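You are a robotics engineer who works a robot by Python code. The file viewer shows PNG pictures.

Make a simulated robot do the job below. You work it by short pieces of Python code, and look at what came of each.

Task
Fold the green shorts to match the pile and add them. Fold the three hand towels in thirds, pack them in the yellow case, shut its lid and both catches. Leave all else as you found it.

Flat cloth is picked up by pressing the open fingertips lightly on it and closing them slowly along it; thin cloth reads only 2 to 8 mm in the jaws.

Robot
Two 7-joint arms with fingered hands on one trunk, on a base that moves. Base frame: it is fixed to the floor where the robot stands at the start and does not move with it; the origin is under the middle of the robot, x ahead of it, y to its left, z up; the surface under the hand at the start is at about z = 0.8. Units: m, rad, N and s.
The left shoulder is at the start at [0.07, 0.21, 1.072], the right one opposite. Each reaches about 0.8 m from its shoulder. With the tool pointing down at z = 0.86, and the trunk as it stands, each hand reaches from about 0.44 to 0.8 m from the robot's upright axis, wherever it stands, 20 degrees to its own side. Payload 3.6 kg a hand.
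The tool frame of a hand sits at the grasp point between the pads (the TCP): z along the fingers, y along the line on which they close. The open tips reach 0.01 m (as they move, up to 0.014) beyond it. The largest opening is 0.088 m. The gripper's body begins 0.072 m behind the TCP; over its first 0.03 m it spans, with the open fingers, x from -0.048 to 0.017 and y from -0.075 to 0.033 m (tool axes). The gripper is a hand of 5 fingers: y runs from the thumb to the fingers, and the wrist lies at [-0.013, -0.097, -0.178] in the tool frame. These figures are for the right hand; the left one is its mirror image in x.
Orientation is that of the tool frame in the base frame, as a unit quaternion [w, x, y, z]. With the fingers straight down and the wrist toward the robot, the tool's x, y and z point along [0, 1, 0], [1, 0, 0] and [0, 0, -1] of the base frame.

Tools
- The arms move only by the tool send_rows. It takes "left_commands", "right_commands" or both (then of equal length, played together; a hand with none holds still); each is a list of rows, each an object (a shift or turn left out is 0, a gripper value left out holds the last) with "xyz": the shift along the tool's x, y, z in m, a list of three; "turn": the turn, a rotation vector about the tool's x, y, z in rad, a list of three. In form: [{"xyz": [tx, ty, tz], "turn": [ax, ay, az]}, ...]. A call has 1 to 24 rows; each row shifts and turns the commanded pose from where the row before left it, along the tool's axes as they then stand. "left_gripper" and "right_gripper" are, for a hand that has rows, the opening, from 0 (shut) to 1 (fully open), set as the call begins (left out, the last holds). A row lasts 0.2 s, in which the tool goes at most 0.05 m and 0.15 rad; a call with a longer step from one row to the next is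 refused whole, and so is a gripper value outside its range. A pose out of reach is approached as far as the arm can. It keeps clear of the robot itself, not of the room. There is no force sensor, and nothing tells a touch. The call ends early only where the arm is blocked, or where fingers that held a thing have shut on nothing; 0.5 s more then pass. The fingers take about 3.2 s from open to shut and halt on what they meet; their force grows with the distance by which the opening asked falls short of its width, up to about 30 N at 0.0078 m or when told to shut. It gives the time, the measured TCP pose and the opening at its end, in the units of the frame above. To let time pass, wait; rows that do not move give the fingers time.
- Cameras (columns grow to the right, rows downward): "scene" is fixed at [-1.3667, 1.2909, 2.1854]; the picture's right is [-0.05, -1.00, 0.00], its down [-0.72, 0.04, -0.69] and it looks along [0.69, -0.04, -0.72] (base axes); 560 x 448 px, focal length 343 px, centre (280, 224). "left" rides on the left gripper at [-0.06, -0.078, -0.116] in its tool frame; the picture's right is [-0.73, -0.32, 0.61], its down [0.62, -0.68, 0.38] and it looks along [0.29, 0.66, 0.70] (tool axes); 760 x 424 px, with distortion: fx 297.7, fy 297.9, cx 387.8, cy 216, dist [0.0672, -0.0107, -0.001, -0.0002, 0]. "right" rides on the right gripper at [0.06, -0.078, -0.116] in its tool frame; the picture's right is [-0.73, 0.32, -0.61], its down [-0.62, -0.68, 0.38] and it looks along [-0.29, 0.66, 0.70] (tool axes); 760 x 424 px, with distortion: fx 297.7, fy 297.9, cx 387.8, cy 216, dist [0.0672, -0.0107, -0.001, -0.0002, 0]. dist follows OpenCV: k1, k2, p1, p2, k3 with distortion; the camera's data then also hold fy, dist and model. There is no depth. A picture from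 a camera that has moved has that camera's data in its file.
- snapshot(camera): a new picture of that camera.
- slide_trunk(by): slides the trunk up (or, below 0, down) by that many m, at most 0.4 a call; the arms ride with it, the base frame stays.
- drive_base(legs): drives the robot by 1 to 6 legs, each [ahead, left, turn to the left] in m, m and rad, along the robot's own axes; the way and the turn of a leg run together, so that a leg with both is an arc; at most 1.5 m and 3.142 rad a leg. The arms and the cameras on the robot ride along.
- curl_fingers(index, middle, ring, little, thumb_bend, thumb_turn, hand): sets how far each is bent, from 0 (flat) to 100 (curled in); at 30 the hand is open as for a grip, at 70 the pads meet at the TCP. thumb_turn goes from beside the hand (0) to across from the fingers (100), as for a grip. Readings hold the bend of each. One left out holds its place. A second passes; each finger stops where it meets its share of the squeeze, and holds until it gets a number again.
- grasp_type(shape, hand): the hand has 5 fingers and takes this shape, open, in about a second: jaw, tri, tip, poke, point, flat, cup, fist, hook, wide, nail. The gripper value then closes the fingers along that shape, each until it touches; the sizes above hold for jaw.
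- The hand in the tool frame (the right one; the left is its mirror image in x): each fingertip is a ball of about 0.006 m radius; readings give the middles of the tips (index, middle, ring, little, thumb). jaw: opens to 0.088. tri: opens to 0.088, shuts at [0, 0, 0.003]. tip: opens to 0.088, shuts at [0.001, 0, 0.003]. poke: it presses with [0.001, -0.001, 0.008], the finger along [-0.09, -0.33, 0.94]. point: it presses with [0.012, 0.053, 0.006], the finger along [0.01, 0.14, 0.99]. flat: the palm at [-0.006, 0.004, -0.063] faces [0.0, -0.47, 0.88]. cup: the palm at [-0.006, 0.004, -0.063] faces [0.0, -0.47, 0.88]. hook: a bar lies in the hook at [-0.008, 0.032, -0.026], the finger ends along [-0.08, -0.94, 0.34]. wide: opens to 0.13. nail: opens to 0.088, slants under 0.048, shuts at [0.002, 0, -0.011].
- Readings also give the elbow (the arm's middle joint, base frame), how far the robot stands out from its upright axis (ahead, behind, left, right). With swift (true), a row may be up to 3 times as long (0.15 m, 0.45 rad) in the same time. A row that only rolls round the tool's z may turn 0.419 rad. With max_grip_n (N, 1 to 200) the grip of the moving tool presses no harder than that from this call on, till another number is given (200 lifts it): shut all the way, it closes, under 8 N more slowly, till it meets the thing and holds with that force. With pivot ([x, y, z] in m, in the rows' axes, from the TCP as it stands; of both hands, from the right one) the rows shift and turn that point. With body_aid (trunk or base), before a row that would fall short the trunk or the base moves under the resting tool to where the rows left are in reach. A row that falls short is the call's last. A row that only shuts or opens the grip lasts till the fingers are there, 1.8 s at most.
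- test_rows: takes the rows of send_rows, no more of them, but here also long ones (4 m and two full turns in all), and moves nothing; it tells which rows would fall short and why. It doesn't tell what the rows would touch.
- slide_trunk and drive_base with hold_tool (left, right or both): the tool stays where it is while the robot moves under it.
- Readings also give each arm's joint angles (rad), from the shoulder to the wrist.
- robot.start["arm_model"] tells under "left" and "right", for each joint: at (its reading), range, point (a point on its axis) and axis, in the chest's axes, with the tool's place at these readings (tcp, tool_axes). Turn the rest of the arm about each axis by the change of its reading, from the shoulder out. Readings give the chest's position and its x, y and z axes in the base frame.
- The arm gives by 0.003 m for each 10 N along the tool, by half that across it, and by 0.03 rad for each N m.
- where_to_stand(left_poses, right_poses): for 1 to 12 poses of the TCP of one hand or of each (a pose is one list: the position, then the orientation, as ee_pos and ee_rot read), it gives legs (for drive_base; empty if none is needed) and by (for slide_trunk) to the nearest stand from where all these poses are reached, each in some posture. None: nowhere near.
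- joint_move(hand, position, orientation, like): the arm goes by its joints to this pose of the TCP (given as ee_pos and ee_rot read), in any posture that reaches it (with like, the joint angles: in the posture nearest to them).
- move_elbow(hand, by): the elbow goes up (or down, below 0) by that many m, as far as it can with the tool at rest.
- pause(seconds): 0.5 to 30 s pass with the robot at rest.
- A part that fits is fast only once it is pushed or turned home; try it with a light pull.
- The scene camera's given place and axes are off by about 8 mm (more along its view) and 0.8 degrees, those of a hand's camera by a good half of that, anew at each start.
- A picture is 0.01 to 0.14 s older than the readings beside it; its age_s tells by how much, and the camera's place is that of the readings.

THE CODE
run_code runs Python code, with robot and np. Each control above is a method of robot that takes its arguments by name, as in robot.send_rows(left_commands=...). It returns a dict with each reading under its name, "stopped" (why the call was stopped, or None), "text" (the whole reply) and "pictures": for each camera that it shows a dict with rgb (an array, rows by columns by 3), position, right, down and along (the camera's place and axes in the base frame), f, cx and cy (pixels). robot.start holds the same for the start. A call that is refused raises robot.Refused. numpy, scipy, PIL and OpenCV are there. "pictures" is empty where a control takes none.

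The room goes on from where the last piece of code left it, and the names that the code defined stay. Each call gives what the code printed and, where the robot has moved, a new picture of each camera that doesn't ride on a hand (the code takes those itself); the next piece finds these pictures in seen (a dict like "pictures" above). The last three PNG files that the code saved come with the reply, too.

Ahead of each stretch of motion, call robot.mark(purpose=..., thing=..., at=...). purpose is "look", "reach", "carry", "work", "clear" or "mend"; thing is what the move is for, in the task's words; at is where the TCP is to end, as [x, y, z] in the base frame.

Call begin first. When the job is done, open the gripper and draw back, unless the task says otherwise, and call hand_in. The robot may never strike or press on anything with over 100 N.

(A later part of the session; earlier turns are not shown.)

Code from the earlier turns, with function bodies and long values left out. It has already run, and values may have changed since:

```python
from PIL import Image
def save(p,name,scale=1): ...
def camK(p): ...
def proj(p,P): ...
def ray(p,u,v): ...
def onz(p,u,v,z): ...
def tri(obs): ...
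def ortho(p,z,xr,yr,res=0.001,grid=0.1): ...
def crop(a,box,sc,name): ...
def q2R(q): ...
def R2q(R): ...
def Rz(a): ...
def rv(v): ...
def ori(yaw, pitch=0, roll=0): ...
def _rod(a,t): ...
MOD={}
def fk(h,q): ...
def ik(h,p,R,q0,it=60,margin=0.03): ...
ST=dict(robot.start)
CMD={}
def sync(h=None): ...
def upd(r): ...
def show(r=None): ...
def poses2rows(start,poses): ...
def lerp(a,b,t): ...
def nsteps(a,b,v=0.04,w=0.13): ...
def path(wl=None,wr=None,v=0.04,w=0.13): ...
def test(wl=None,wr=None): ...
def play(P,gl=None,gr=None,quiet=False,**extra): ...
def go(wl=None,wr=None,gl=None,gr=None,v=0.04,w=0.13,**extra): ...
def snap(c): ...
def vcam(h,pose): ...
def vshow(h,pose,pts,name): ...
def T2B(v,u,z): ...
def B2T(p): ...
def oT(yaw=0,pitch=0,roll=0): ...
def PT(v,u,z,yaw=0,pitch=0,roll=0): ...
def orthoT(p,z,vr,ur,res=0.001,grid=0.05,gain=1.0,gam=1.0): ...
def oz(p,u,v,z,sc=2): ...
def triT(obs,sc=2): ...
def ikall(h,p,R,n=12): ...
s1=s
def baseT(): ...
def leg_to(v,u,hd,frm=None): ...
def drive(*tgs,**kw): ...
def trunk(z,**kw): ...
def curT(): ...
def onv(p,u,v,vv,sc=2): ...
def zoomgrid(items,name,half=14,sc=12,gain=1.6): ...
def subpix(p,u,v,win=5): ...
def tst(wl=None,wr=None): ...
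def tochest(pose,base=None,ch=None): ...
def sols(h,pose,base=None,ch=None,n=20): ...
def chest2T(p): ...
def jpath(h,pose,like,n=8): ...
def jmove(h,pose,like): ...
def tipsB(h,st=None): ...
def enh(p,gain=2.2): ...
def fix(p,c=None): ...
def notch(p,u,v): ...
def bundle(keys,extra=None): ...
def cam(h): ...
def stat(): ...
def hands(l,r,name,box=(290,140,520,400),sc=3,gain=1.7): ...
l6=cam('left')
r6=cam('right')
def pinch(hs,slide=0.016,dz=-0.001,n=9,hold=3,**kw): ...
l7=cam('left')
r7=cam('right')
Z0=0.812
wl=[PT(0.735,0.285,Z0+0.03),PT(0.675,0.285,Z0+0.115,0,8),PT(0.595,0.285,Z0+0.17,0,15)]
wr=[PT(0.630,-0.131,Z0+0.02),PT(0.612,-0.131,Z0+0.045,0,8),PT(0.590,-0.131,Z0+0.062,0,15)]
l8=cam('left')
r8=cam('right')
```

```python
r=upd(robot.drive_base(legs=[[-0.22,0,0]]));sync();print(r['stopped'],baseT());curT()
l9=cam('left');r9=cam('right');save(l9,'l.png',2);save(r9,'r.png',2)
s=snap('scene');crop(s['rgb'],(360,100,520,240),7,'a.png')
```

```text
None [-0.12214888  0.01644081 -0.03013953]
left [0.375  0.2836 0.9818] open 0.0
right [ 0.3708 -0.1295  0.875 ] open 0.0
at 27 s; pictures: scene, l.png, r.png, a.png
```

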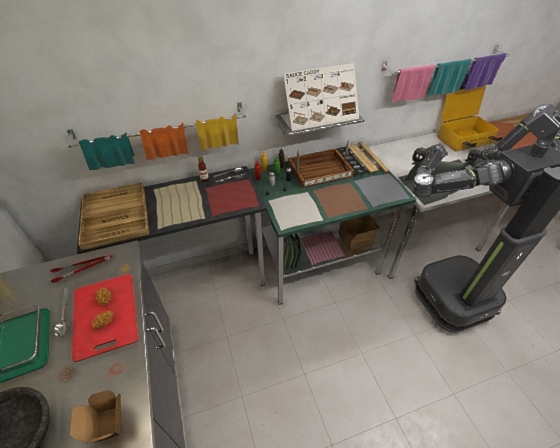

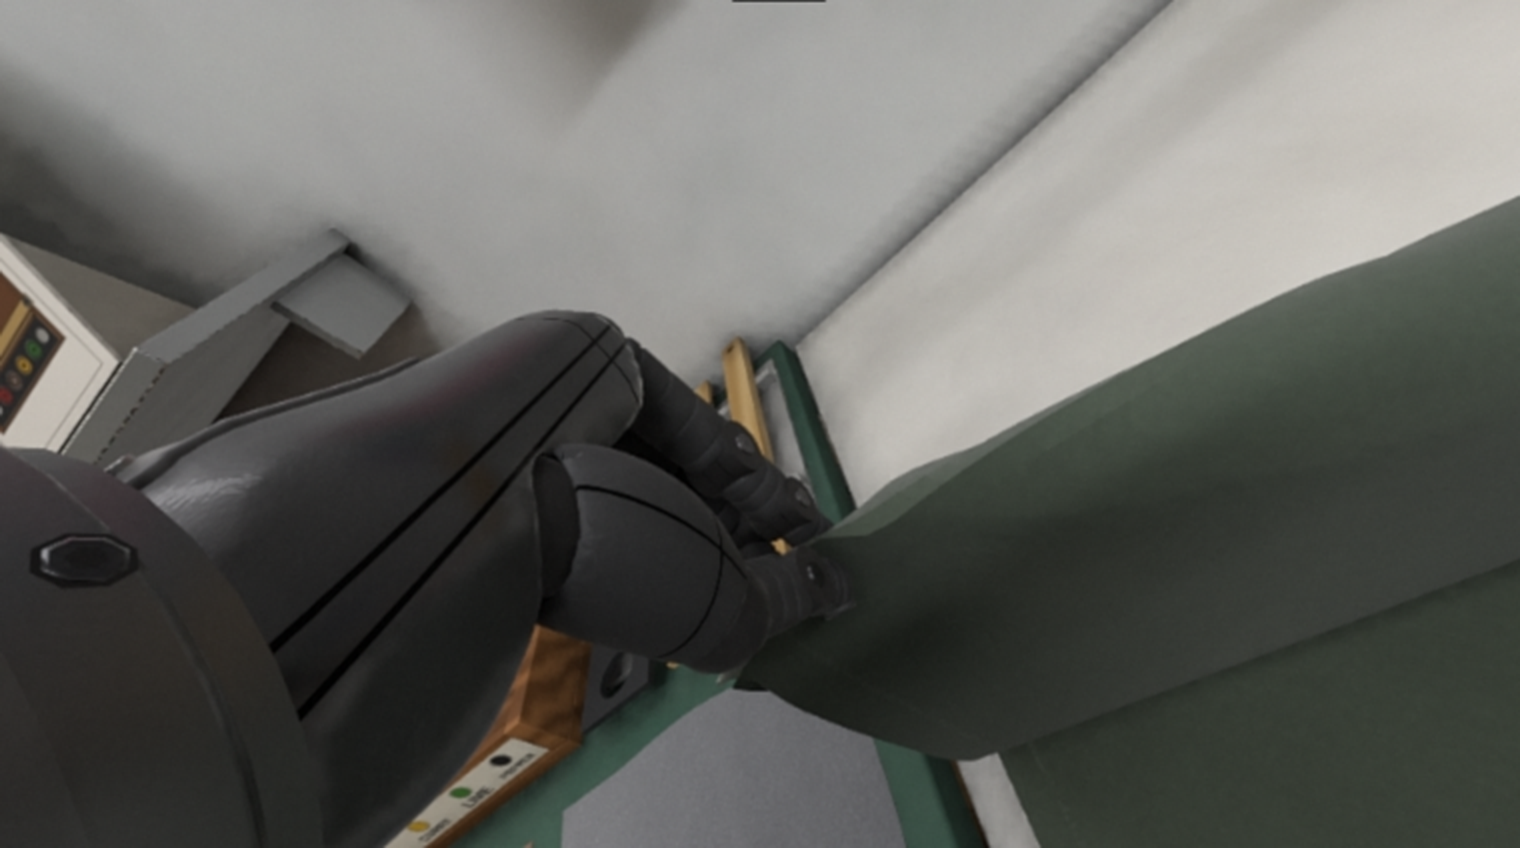

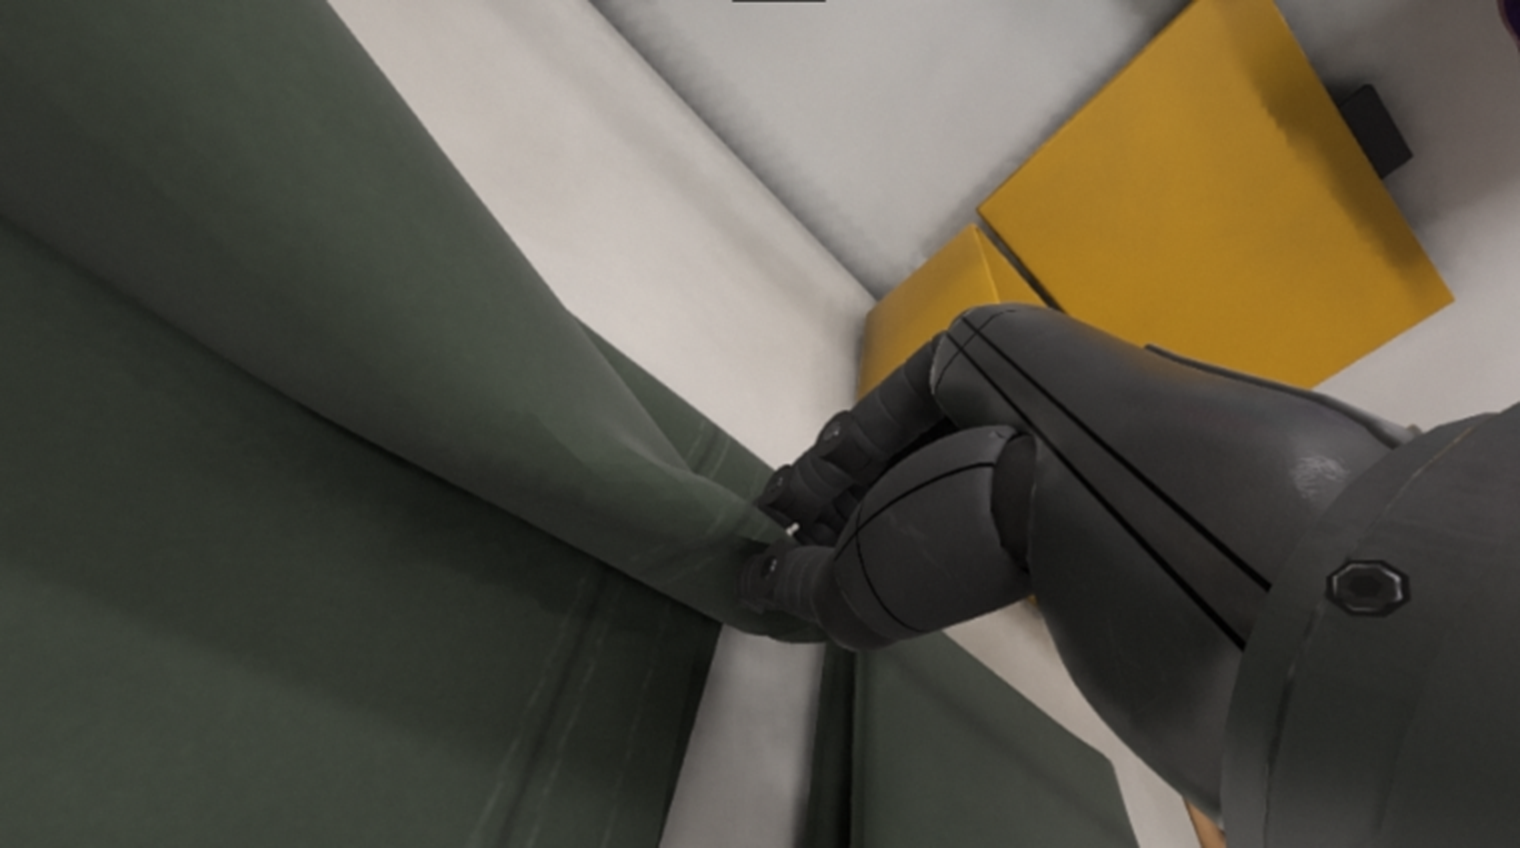

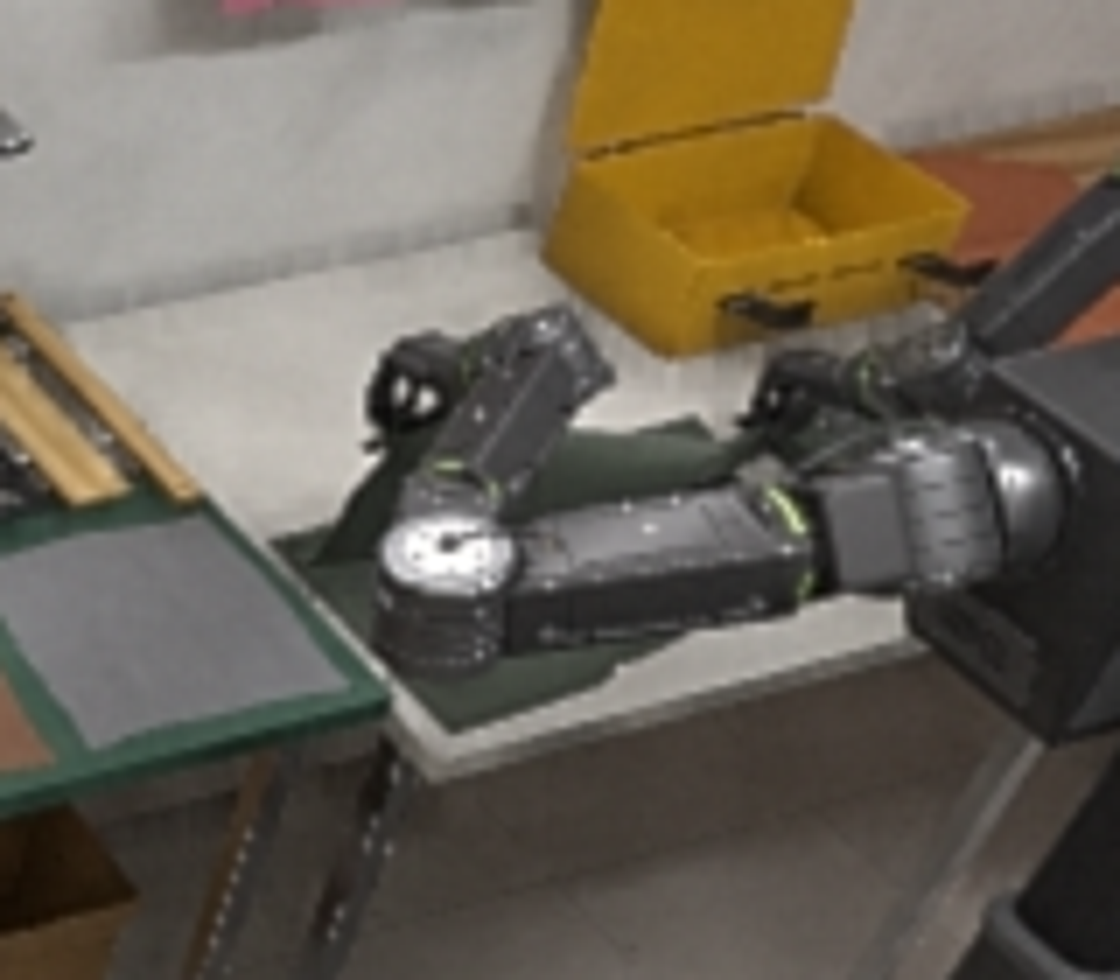

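```python
wl=[PT(0.30,0.285,Z0+0.125,0,25),PT(0.238,0.285,Z0+0.03,0,38)]
wr=[PT(0.358,-0.131,Z0+0.048,0,25),PT(0.350,-0.131,Z0+0.025,0,38)]
t=tst(wl,wr);print(t)
if 'short' not in t:
    go(wl,wr,v=0.02,quiet=True);stat()
    l10=cam('left');r10=cam('right');save(l10,'l.png',2);save(r10,'r.png',2)
    s=snap('scene');crop(s['rgb'],(360,100,520,240),7,'a.png')
```

```text
left hand would fall short: row 1, 2 (row 1: joint 4 at its end (1 is at the shoulder); short by 0.027 m and 0.052 rad; another posture of the arm reaches the last pose; with body_aid the robot looks for a place from which the rows are in reach)
right hand would fall short: row 1, 2 (row 1: joint 3, 5 at its end (1 is at the shoulder); short by 0.019 m and 0.175 rad; another posture of the arm reaches the last pose; with body_aid the robot looks for a place from which the rows are in reach)
at 27 s; pictures: scene
```

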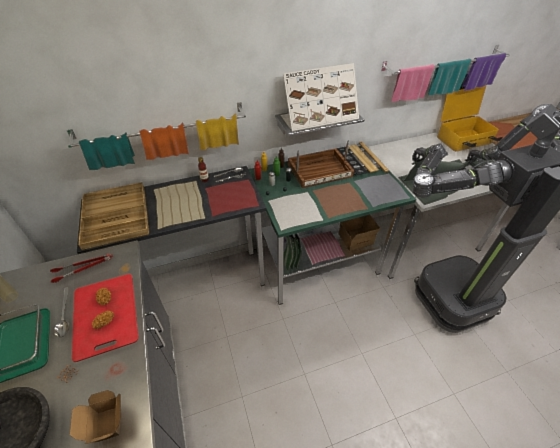

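```python
print(ST['left_joint angles'],ST['right_joint angles'])
def track(h,seq,q0=None,verbose=True,k=0.15):
    # seq: list of (pose, base, chest z); follows with joint-centring in the null space
    m=MOD[h];q=np.array(q0 if q0 is not None else ST[h+'_joint angles'],float);mid=m['rg'].mean(1);half=(m['rg'][:,1]-m['rg'][:,0])/2
    prev=fk(h,q)[:2];worst=0
    for pose,base,ch in seq:
        tg=tochest(pose,base,ch);n=nsteps(prev,tg,0.02,0.08);w=0
        for i in range(n):
            p,R=lerp(prev,tg,(i+1)/n)
            for it in range(3):
                pp,RR,P,A=fk(h,q);J=np.vstack([np.cross(A,pp-P).T,0.25*A.T]);nv=np.linalg.svd(J)[2][-1]
                x=(q-mid)/half;g=-x**7/half
                q=q+nv*np.clip(k*(nv@g),-0.05,0.05)
                q,e=ik(h,p,R,q,it=10,margin=0.0)
            w=max(w,e)
        prev=tg;worst=max(worst,w)
        if verbose:print('  ',h,np.round(q,2),'err %.3f'%w,'elbow',np.round(fk(h,q)[2][3],2))
    return q,worst
for vb,ch in((-0.25,1.17),(-0.30,1.17),(-0.25,1.25)):
    b=(vb,0.016,0);print(b,ch)
    track('left',[(p,b,ch) for p in [CMD['left']]+wl]);track('right',[(p,b,ch) for p in [CMD['right']]+wr])
```

```text
[0.794, 1.279, -0.86, 2.323, 0.618, -1.171, 1.079] [1.936, 0.546, -2.564, 2.224, -2.859, 1.141, -0.862]
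(-0.25, 0.016, 0) 1.17
   left [ 1.02  0.94 -0.97  1.76  0.68 -1.07  0.79] err 0.000 elbow [ 0.25  0.44 -0.09]
   left [ 0.71  1.17 -0.97  2.11  0.24 -0.93  1.2 ] err 0.000 elbow [ 0.17  0.48 -0.1 ]
   left [ 0.23  1.16 -0.96  2.1  -0.66 -0.86  1.78] err 0.000 elbow [ 0.12  0.48 -0.14]
   right [ 1.72  0.53 -2.28  1.68 -2.66  0.84 -1.27] err 0.000 elbow [ 0.34 -0.35  0.02]
   right [ 1.82  0.35 -2.57  1.74 -2.86  0.96 -0.81] err 0.018 elbow [ 0.36 -0.3   0.05]
   right [ 1.72  0.22 -2.57  1.7  -2.86  1.25 -0.71] err 0.059 elbow [ 0.37 -0.26  0.02]
(-0.3, 0.016, 0) 1.17
   left [ 1.11  0.81 -1.01  1.51  0.71 -1.01  0.69] err 0.000 elbow [ 0.28  0.41 -0.09]
   left [ 0.8   1.04 -0.98  1.91  0.31 -0.89  1.08] err 0.000 elbow [ 0.21  0.46 -0.11]
   left [ 0.3   1.04 -0.88  1.95 -0.55 -0.75  1.64] err 0.000 elbow [ 0.14  0.46 -0.16]
   right [ 1.65  0.47 -2.2   1.43 -2.55  0.72 -1.44] err 0.000 elbow [ 0.35 -0.33  0.01]
   right [ 1.78  0.3  -2.57  1.52 -2.86  0.8  -0.83] err 0.011 elbow [ 0.36 -0.29  0.04]
   right [ 1.68  0.2  -2.57  1.49 -2.86  1.07 -0.75] err 0.053 elbow [ 0.37 -0.26  0.01]
(-0.25, 0.016, 0) 1.25
   left [ 0.88  0.91 -1.01  1.69  0.53 -0.92  0.87] err 0.000 elbow [ 0.24  0.44 -0.12]
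   left [ 0.52  1.07 -0.94  1.97  0.   -0.82  1.28] err 0.000 elbow [ 0.17  0.47 -0.14]
   left [ 0.05  0.94 -0.81  1.84 -0.93 -0.71  1.87] err 0.000 elbow [ 0.1   0.44 -0.2 ]
   right [ 1.52  0.47 -2.28  1.51 -2.84  0.8  -1.15] err 0.000 elbow [ 0.35 -0.33 -0.03]
   right [ 1.61  0.25 -2.57  1.52 -2.86  0.95 -0.79] err 0.035 elbow [ 0.37 -0.27 -0.01]
   right [ 1.49  0.13 -2.57  1.44 -2.86  1.21 -0.7 ] err 0.073 elbow [ 0.37 -0.24 -0.05]
at 27 s; pictures: none, as the robot has not moved
```

```python
for b in((-0.22,0.016,0),(-0.22,-0.08,0),(-0.22,0.08,0),(-0.22,-0.06,-12)):
  for yw,pt in((0,20),(0,30),(15,30),(15,38)):
    q,e=track('right',[(p,b,1.17) for p in [CMD['right'],PT(0.35,-0.131,Z0+0.025,yw,pt)]],verbose=False)
    print(b,yw,pt,np.round(q,2),round(e,3))
  q,e=track('left',[(p,b,1.17) for p in [CMD['left']]+wl],verbose=False);print('left',np.round(q,2),round(e,3))
```

```text
(-0.22, 0.016, 0) 0 20 [ 1.8   0.38 -2.57  1.84 -2.86  0.99 -0.82] 0.015
(-0.22, 0.016, 0) 0 30 [ 1.77  0.3  -2.57  1.84 -2.86  1.19 -0.75] 0.042
(-0.22, 0.016, 0) 15 30 [ 0.15  0.35 -0.3   1.83 -2.86  0.7  -3.  ] 0.024
(-0.22, 0.016, 0) 15 38 [ 0.1   0.37 -0.29  1.81 -2.86  0.48 -3.  ] 0.042
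left [ 0.2   1.22 -1.02  2.18 -0.73 -0.93  1.85] 0.0
(-0.22, -0.08, 0) 0 20 [ 1.59  0.31 -2.27  1.74 -2.84  1.15 -1.01] 0.0
(-0.22, -0.08, 0) 0 30 [ 1.71  0.07 -2.57  1.75 -2.86  1.26 -0.62] 0.007
(-0.22, -0.08, 0) 15 30 [ 1.79  0.09 -2.57  1.76 -2.86  1.04 -0.76] 0.049
(-0.22, -0.08, 0) 15 38 [ 1.76  0.02 -2.57  1.76 -2.86  1.21 -0.7 ] 0.07
left [ 0.15  1.45 -1.    2.04 -0.92 -0.77  2.25] 0.0
(-0.22, 0.08, 0) 0 20 [ 0.76  0.9  -1.11  1.84 -2.86  0.93 -2.03] 0.025
(-0.22, 0.08, 0) 0 30 [ 0.08  0.32 -0.09  1.85 -2.86  0.73 -3.  ] 0.035
(-0.22, 0.08, 0) 15 30 [ 0.13  0.53 -0.28  1.83 -2.76  0.62 -2.95] 0.006
(-0.22, 0.08, 0) 15 38 [ 0.06  0.51 -0.26  1.8  -2.82  0.41 -2.94] 0.01
left [ 0.39  1.06 -1.23  2.21 -0.69 -1.11  1.72] 0.0
(-0.22, -0.06, -12) 0 20 [ 1.52  0.13 -2.18  1.57 -2.84  1.02 -1.15] 0.0
(-0.22, -0.06, -12) 0 30 [ 1.71 -0.14 -2.57  1.59 -2.86  1.1  -0.64] 0.007
(-0.22, -0.06, -12) 15 30 [ 1.78 -0.13 -2.57  1.58 -2.86  0.87 -0.76] 0.049
(-0.22, -0.06, -12) 15 38 [ 1.76 -0.18 -2.57  1.59 -2.86  1.04 -0.71] 0.07
left [ 0.7   1.65 -1.79  2.13 -0.99 -1.05  2.47] 0.0
at 27 s; pictures: none, as the robot has not moved
```

```python
drive((-0.22,-0.08,0),hold_tool='both');curT();print(ST['left_joint angles'],ST['right_joint angles'])
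for pt in(28,24,20,15):
    wr=[PT(0.358,-0.131,Z0+0.048,0,(15+pt)/2),PT(0.351,-0.131,Z0+0.022,0,pt)]
    t=tst(wl,wr);print(pt,t)
    if 'short' not in t:break
if 'short' not in t:
    go(wl,wr,v=0.02,quiet=True);stat()
    l10=cam('left');r10=cam('right');save(l10,'l.png',2);save(r10,'r.png',2)
    s=snap('scene');crop(s['rgb'],(360,100,520,240),7,'a.png')
```

```text
legs [[-0.098 -0.096  0.001]] now [-0.2193 -0.0794  0.0845] None
left [0.3737 0.2837 0.9815] open 0.0
right [ 0.3694 -0.1291  0.8748] open 0.0
[0.878, 1.208, -0.838, 1.819, 0.86, -0.916, 0.653] [1.829, 0.237, -2.389, 1.752, -2.567, 0.977, -1.005]
28 right hand would fall short: row 2 (row 2: joint 3, 5 at its end (1 is at the shoulder); short by 0.006 m and 0.035 rad; another posture of the arm reaches the last pose; with body_aid the robot looks for a place from which the rows are in reach)
24 every row is in reach
left [0.2383 0.2845 0.8422] err [ 0.0003 -0.0005  0.0002] rot [ 0.004 -0.001 -0.006] op 0.0 tips [[-0.0051, 0.0012, 0.0027], [0.0105, -0.0012, 0.0036], [-0.0028, -0.0097, 0.0019]]
right [ 0.3507 -0.1311  0.8345] err [-0.0003 -0.0001  0.0005] rot [ 0.005 -0.001 -0.004] op 0.0 tips [[0.0046, 0.0042, 0.0044], [-0.0103, 0.0028, 0.0038], [-0.0003, -0.0097, 0.003]]
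at 34 s; pictures: scene, l.png, r.png, a.png
```

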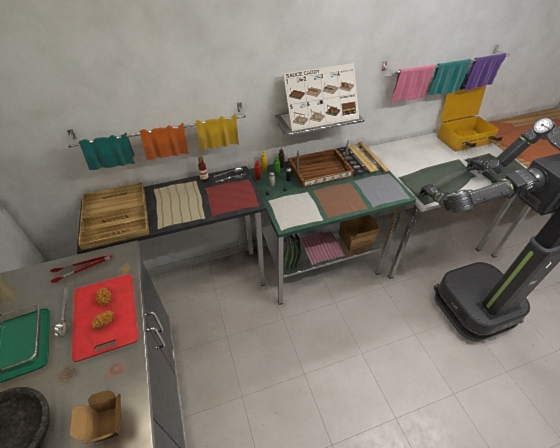

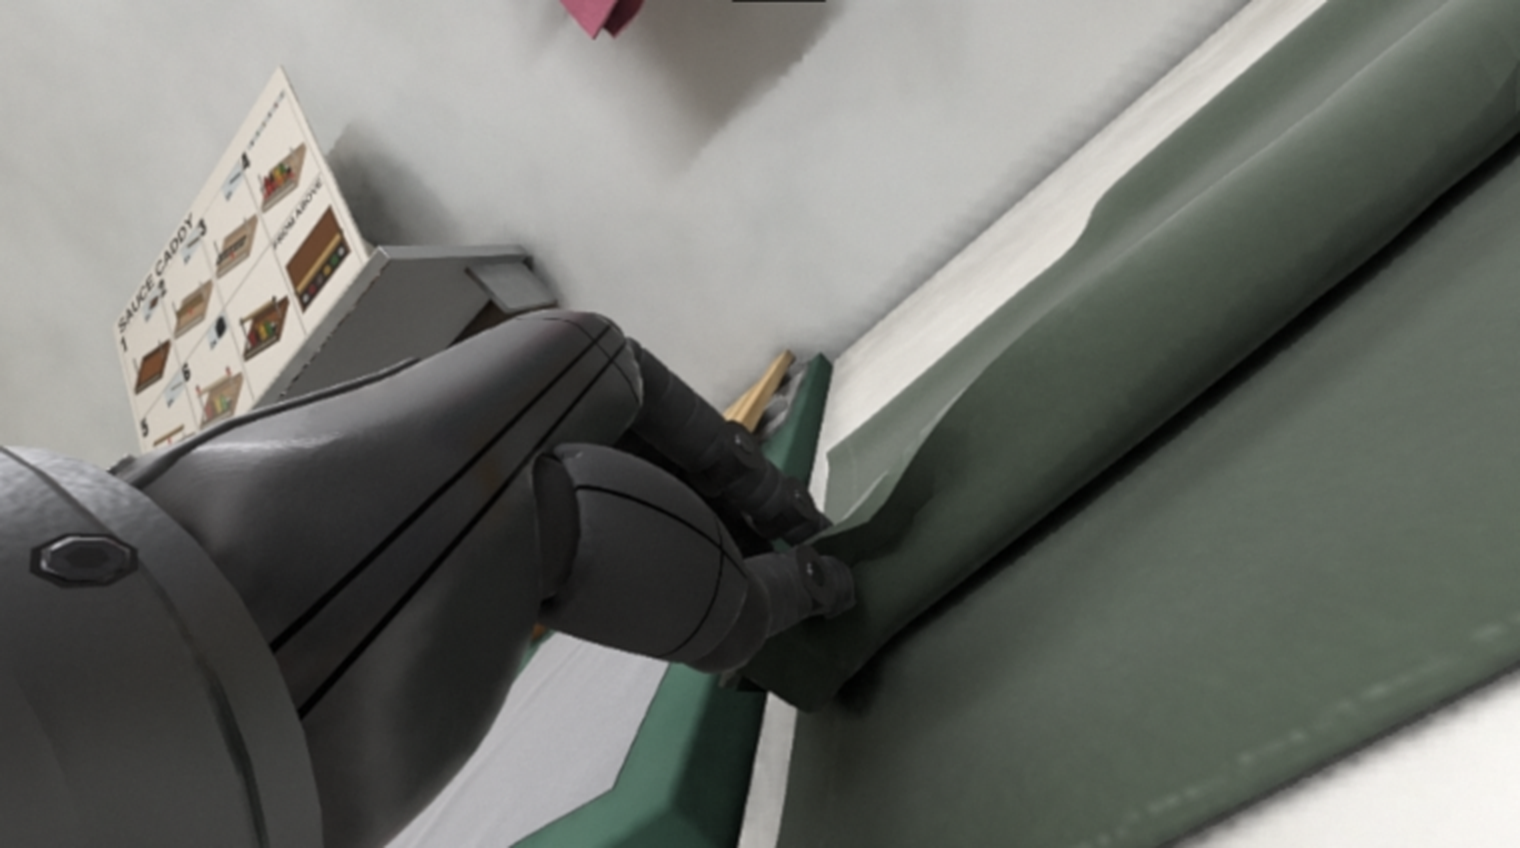

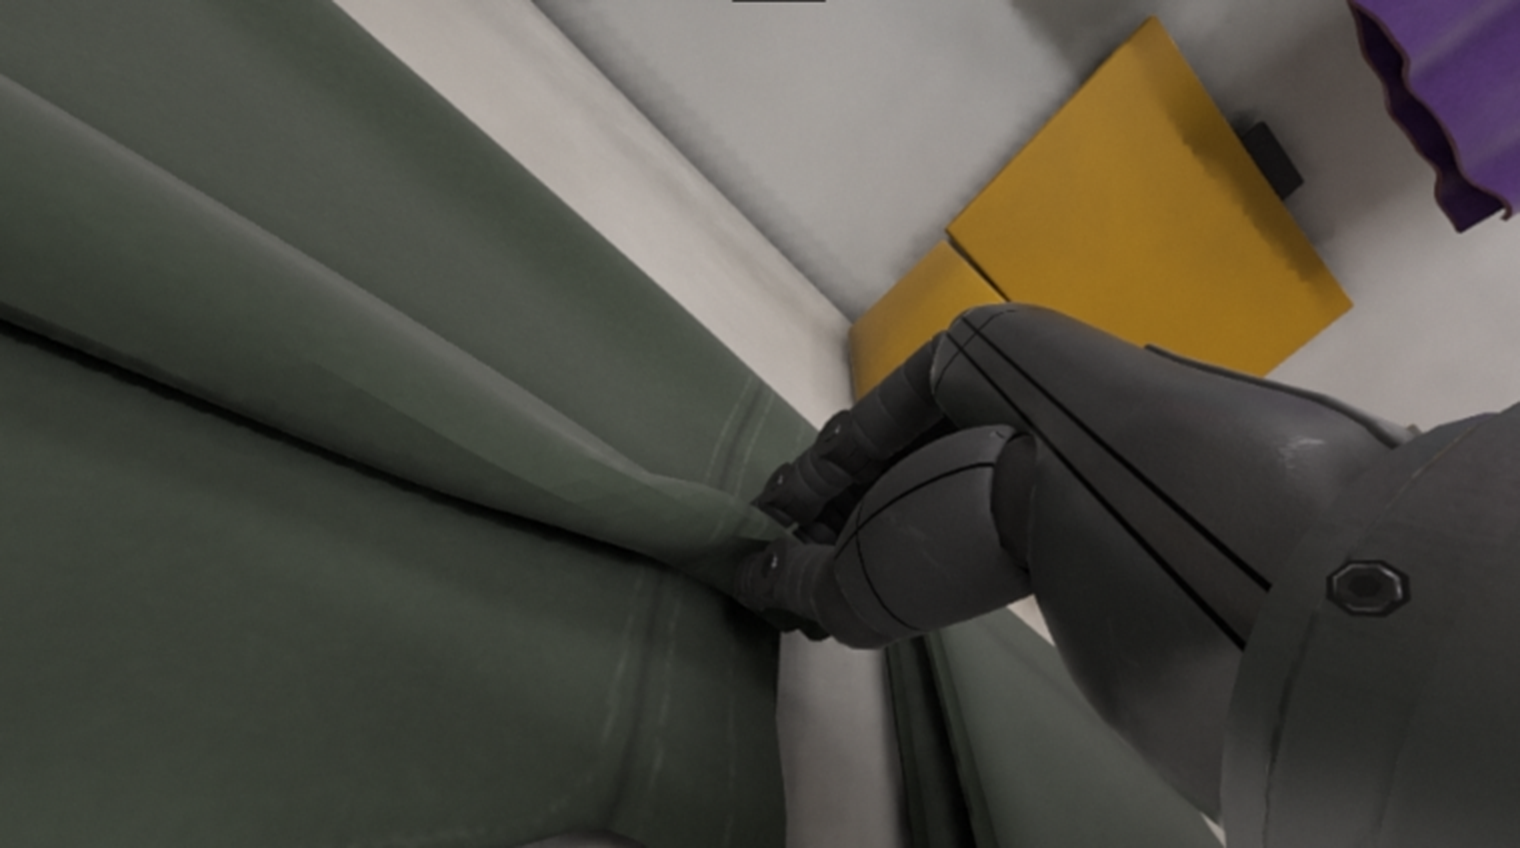

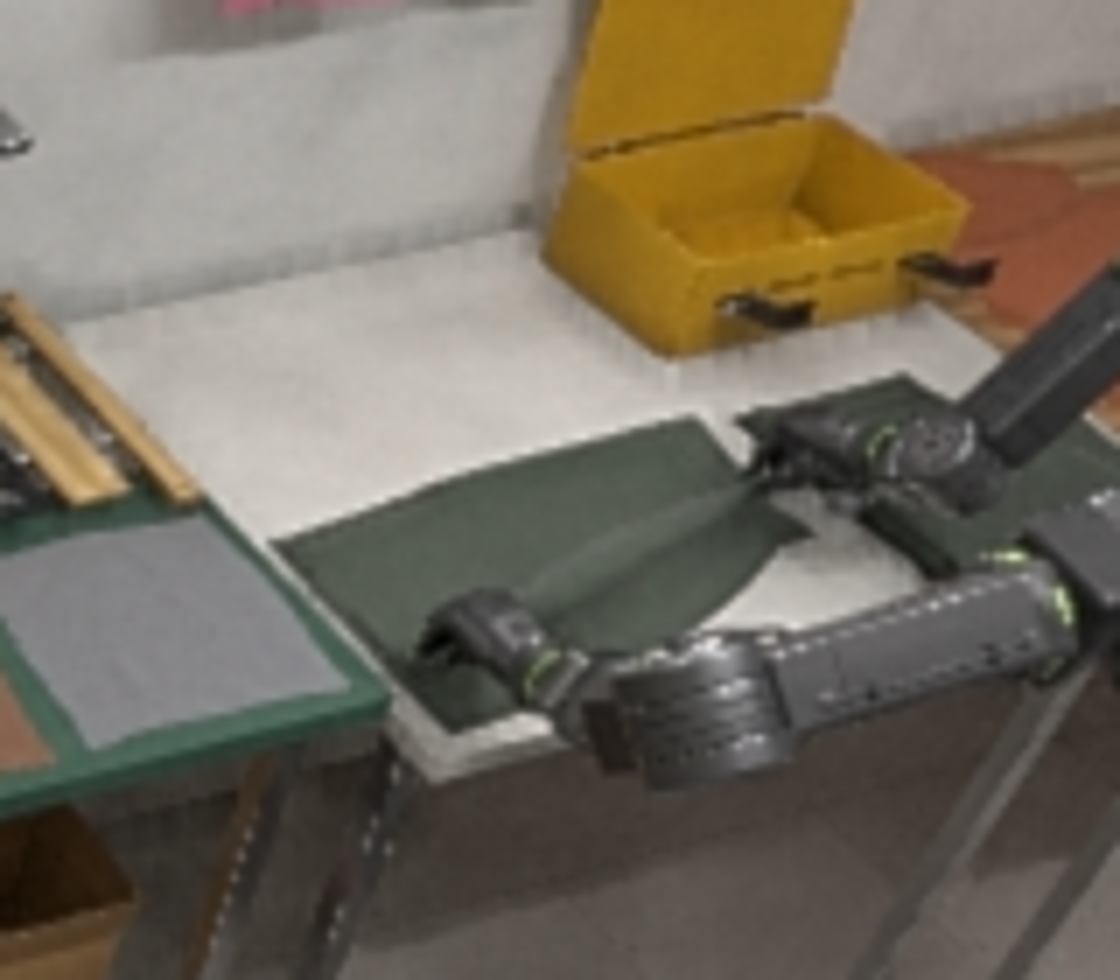

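```python
for z in(0.805,0.815,0.825):
    print(z,'inner hem',oz(l10,829,453,z),'crotch',oz(l10,1105,195,z),'spine',oz(r10,755,375,z),oz(r10,400,55,z))
print('near edge',oz(l10,1200,838,0.803),oz(l10,1510,675,0.803),'hem',oz(l10,785,800,0.803))
print(triT([(l10,829,453),(s,(272/7+360)*2,(541/7+100)*2)]))
Image.fromarray(orthoT(s,0.805,(0.05,0.9),(-0.65,0.65),0.001)).save('a.png')
Image.fromarray(orthoT(s1,0.805,(0.05,0.9),(-0.65,0.65),0.001)).save('b.png')
```

```text
0.805 inner hem [0.4551 0.3188 0.805 ] crotch [0.5321 0.0989 0.805 ] spine [ 0.5138 -0.1297  0.805 ] [0.517  0.0677 0.805 ]
0.815 inner hem [0.4138 0.3076 0.815 ] crotch [0.4818 0.1136 0.815 ] spine [ 0.4865 -0.1239  0.815 ] [0.4894 0.0547 0.815 ]
0.825 inner hem [0.3726 0.2965 0.825 ] crotch [0.4315 0.1283 0.825 ] spine [ 0.4592 -0.1181  0.825 ] [0.4619 0.0416 0.825 ]
near edge [0.1723 0.2405 0.803 ] [0.1759 0.2018 0.803 ] hem [0.2164 0.3209 0.803 ]
(array([0.4443, 0.3228, 0.7974]), [0.0116, 0.0116])
at 34 s; pictures: a.png, b.png
```

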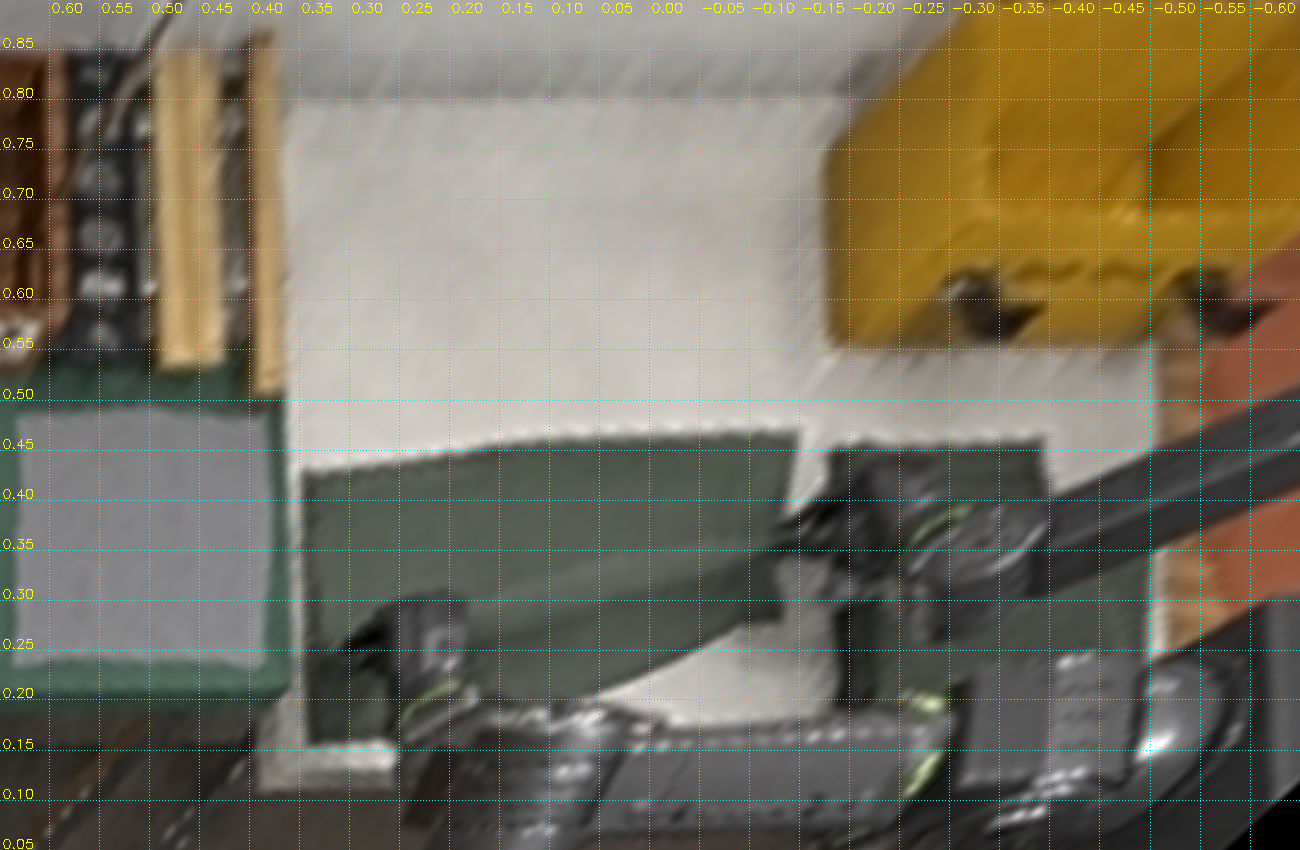

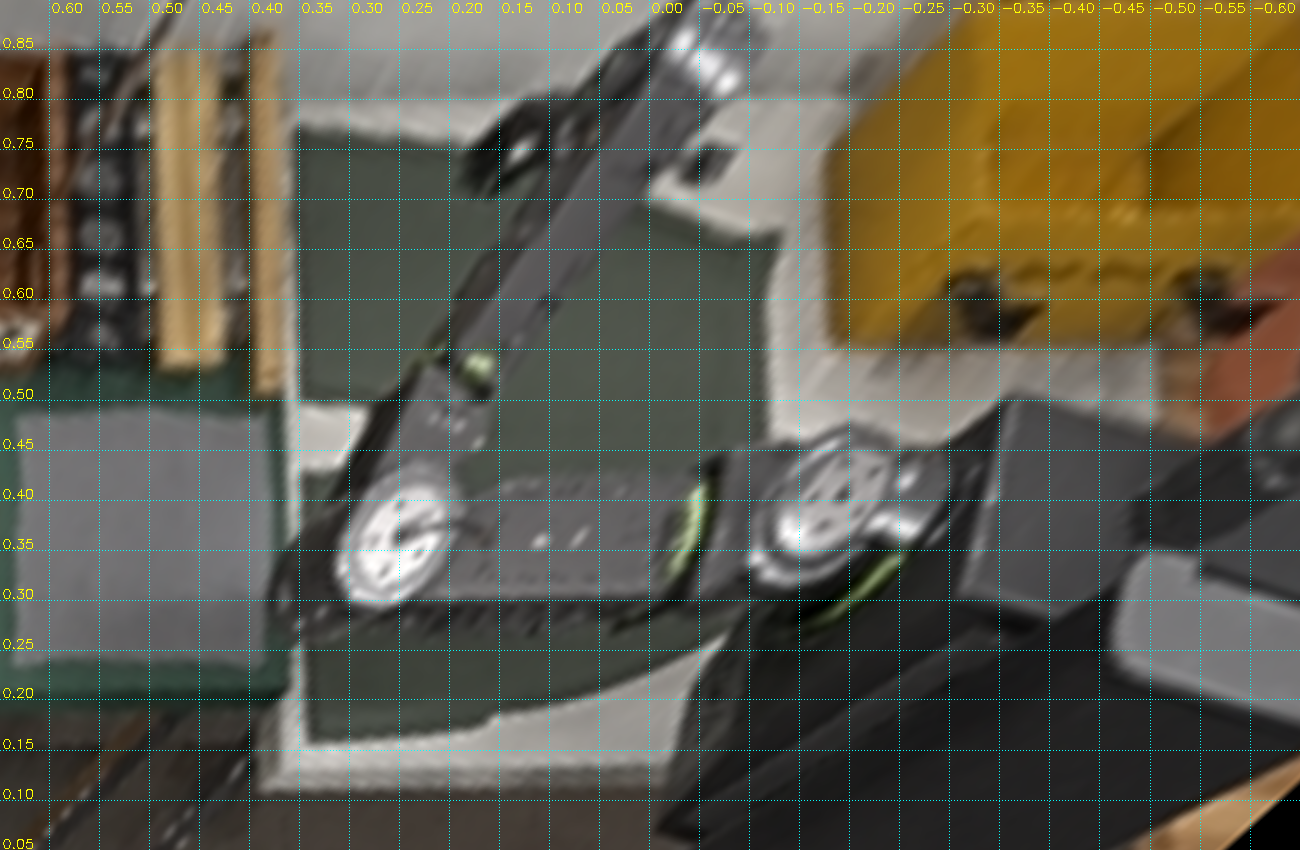

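```python
robot.mark(purpose='clear',thing='green shorts',at=[float(x) for x in T2B(0.22,0.285,0.99)])
pl=path([PT(0.232,0.285,Z0+0.04,0,36)],[PT(0.346,-0.131,Z0+0.03,0,22)],v=0.002)
play(pl,0.55,0.55,quiet=True)
wl=[PT(0.222,0.285,Z0+0.09,0,25),PT(0.22,0.285,Z0+0.18,0,0)];wr=[PT(0.335,-0.131,Z0+0.085,0,15),PT(0.30,-0.131,Z0+0.18,0,0)]
print(tst(wl,wr))
go(wl,wr,v=0.025,quiet=True);stat()
l11=cam('left');r11=cam('right');save(l11,'l.png',2);save(r11,'r.png',2)
s=snap('scene');crop(s['rgb'],(360,100,520,240),7,'a.png')
```

```text
every row is in reach
left [0.2201 0.2843 0.9916] err [ 0.0001 -0.0007 -0.0004] rot [ 0.003  0.    -0.   ] op 0.049 tips [[-0.005, 0.0299, 0.0021], [0.01, 0.0313, 0.0032], [-0.0003, -0.0316, 0.0028]]
right [ 0.2992 -0.131   0.9923] err [-0.0008 -0.      0.0003] rot [ 0.    -0.003 -0.006] op 0.0493 tips [[0.0049, 0.0304, 0.004], [-0.0086, 0.0312, 0.0025], [0.0005, -0.0305, 0.0034]]
at 39 s; pictures: scene, l.png, r.png, a.png
```

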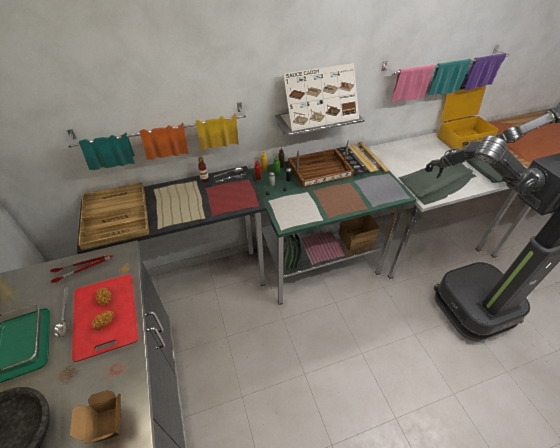

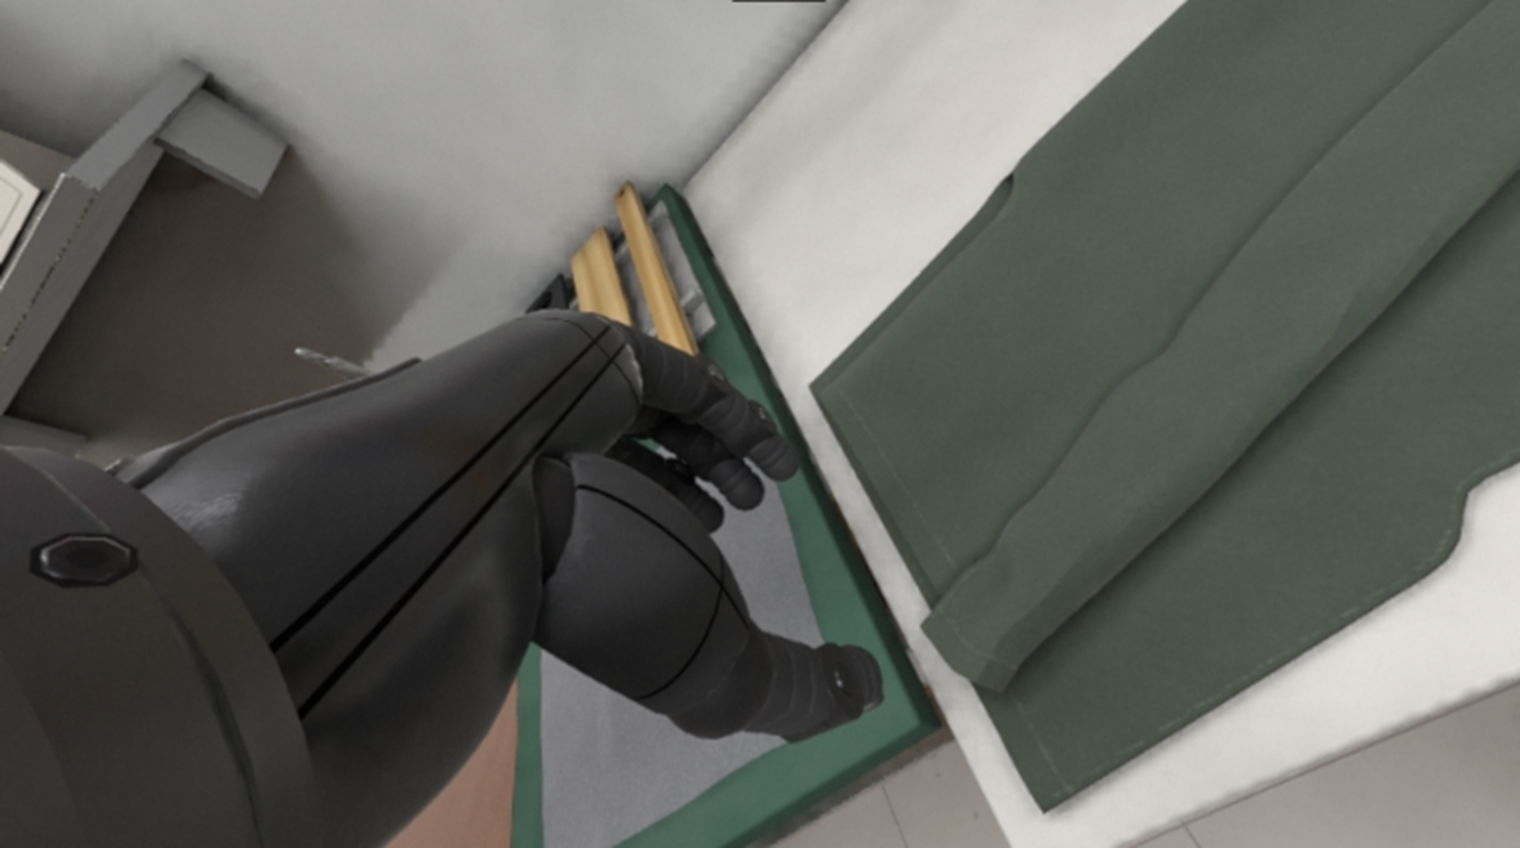

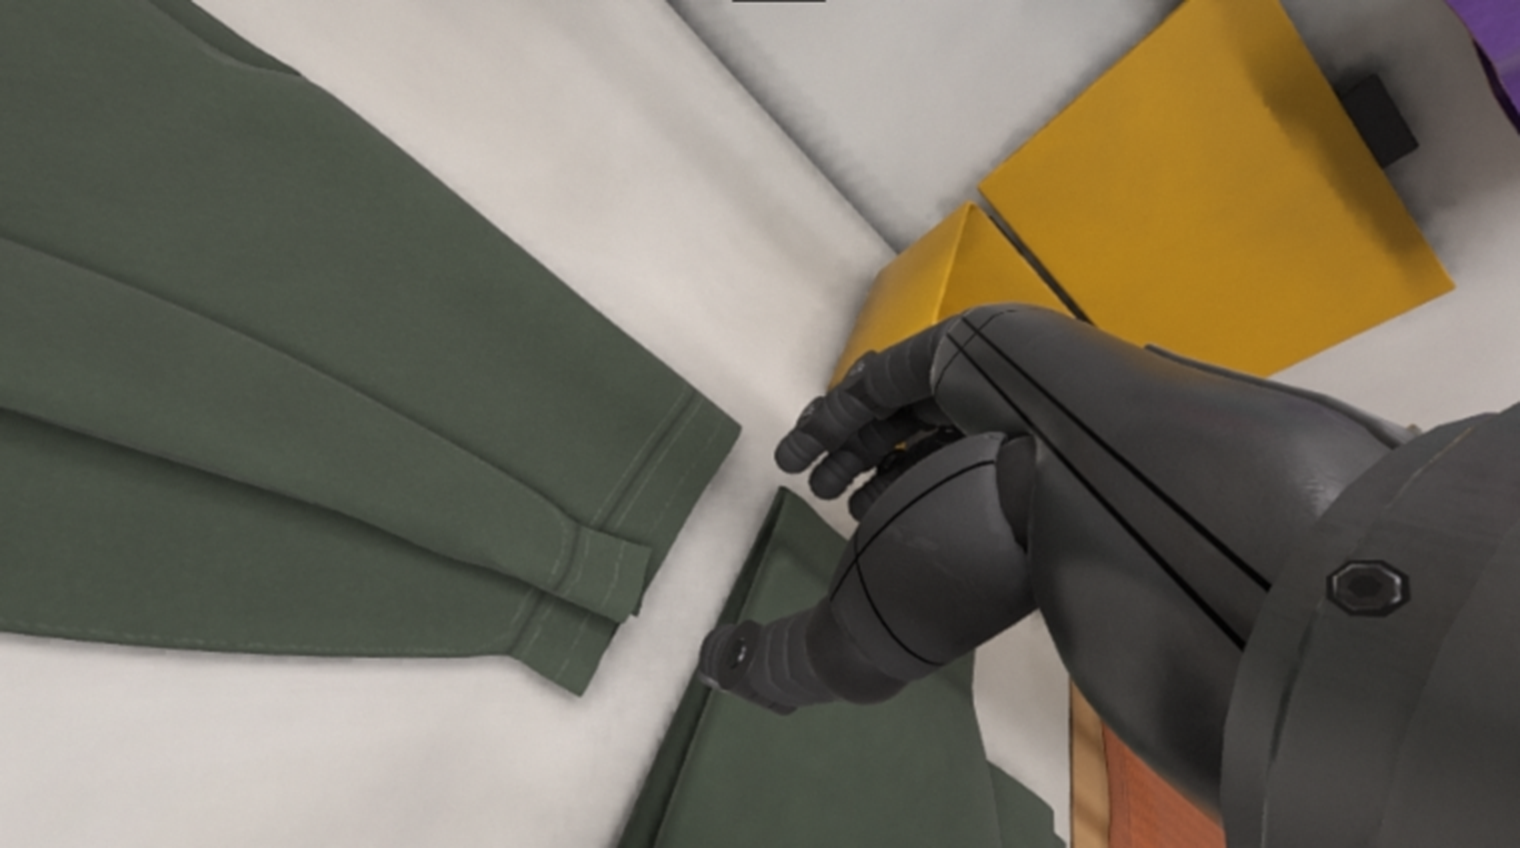

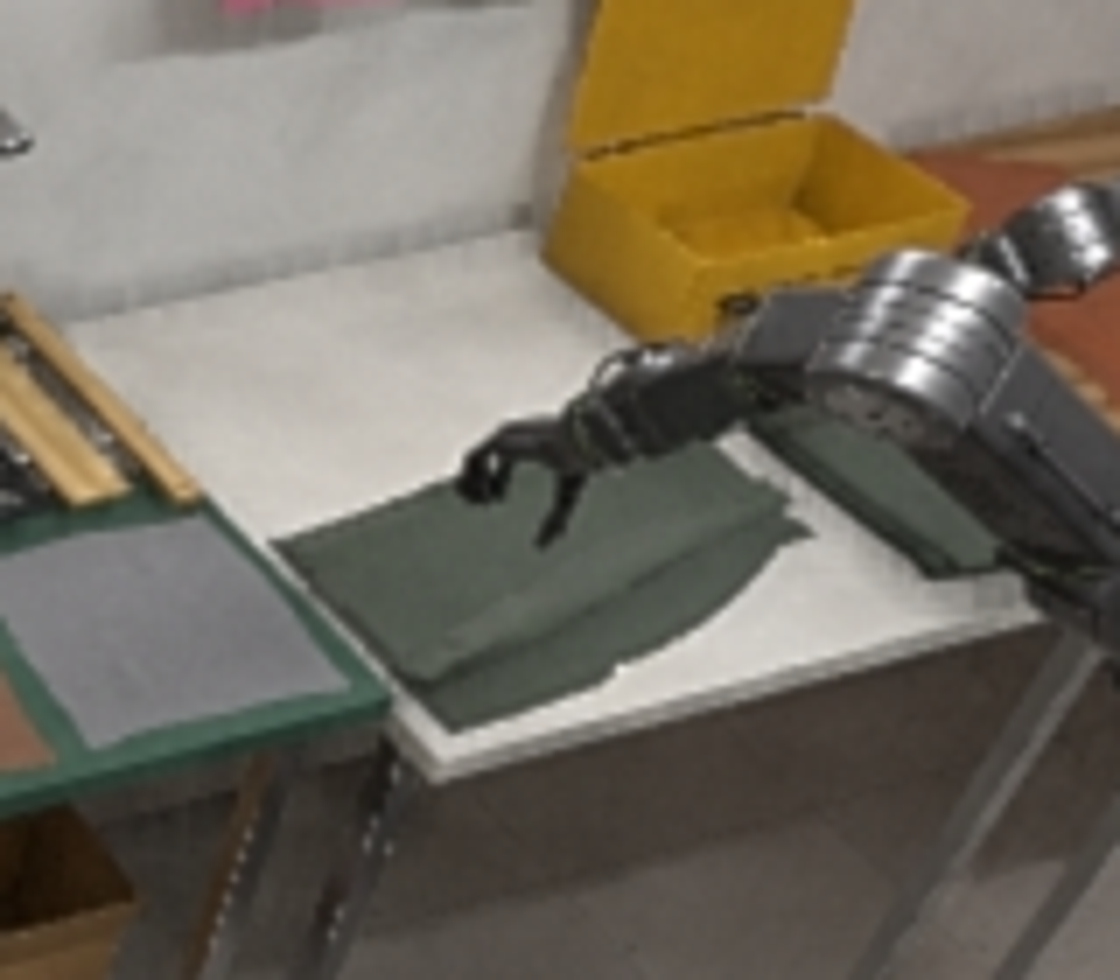

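```python
def merge(ps,z,vr,ur,name,res=0.0006,gain=1.9,gam=1.0):
    ims=[orthoT(p,z,vr,ur,res,gain=gain,gam=gam) for p in ps]
    Image.fromarray(np.vstack(ims)).save(name)
merge([l11,r11],0.810,(0.12,0.54),(-0.3,0.42),'a.png')
```

```text
at 39 s; pictures: a.png
```

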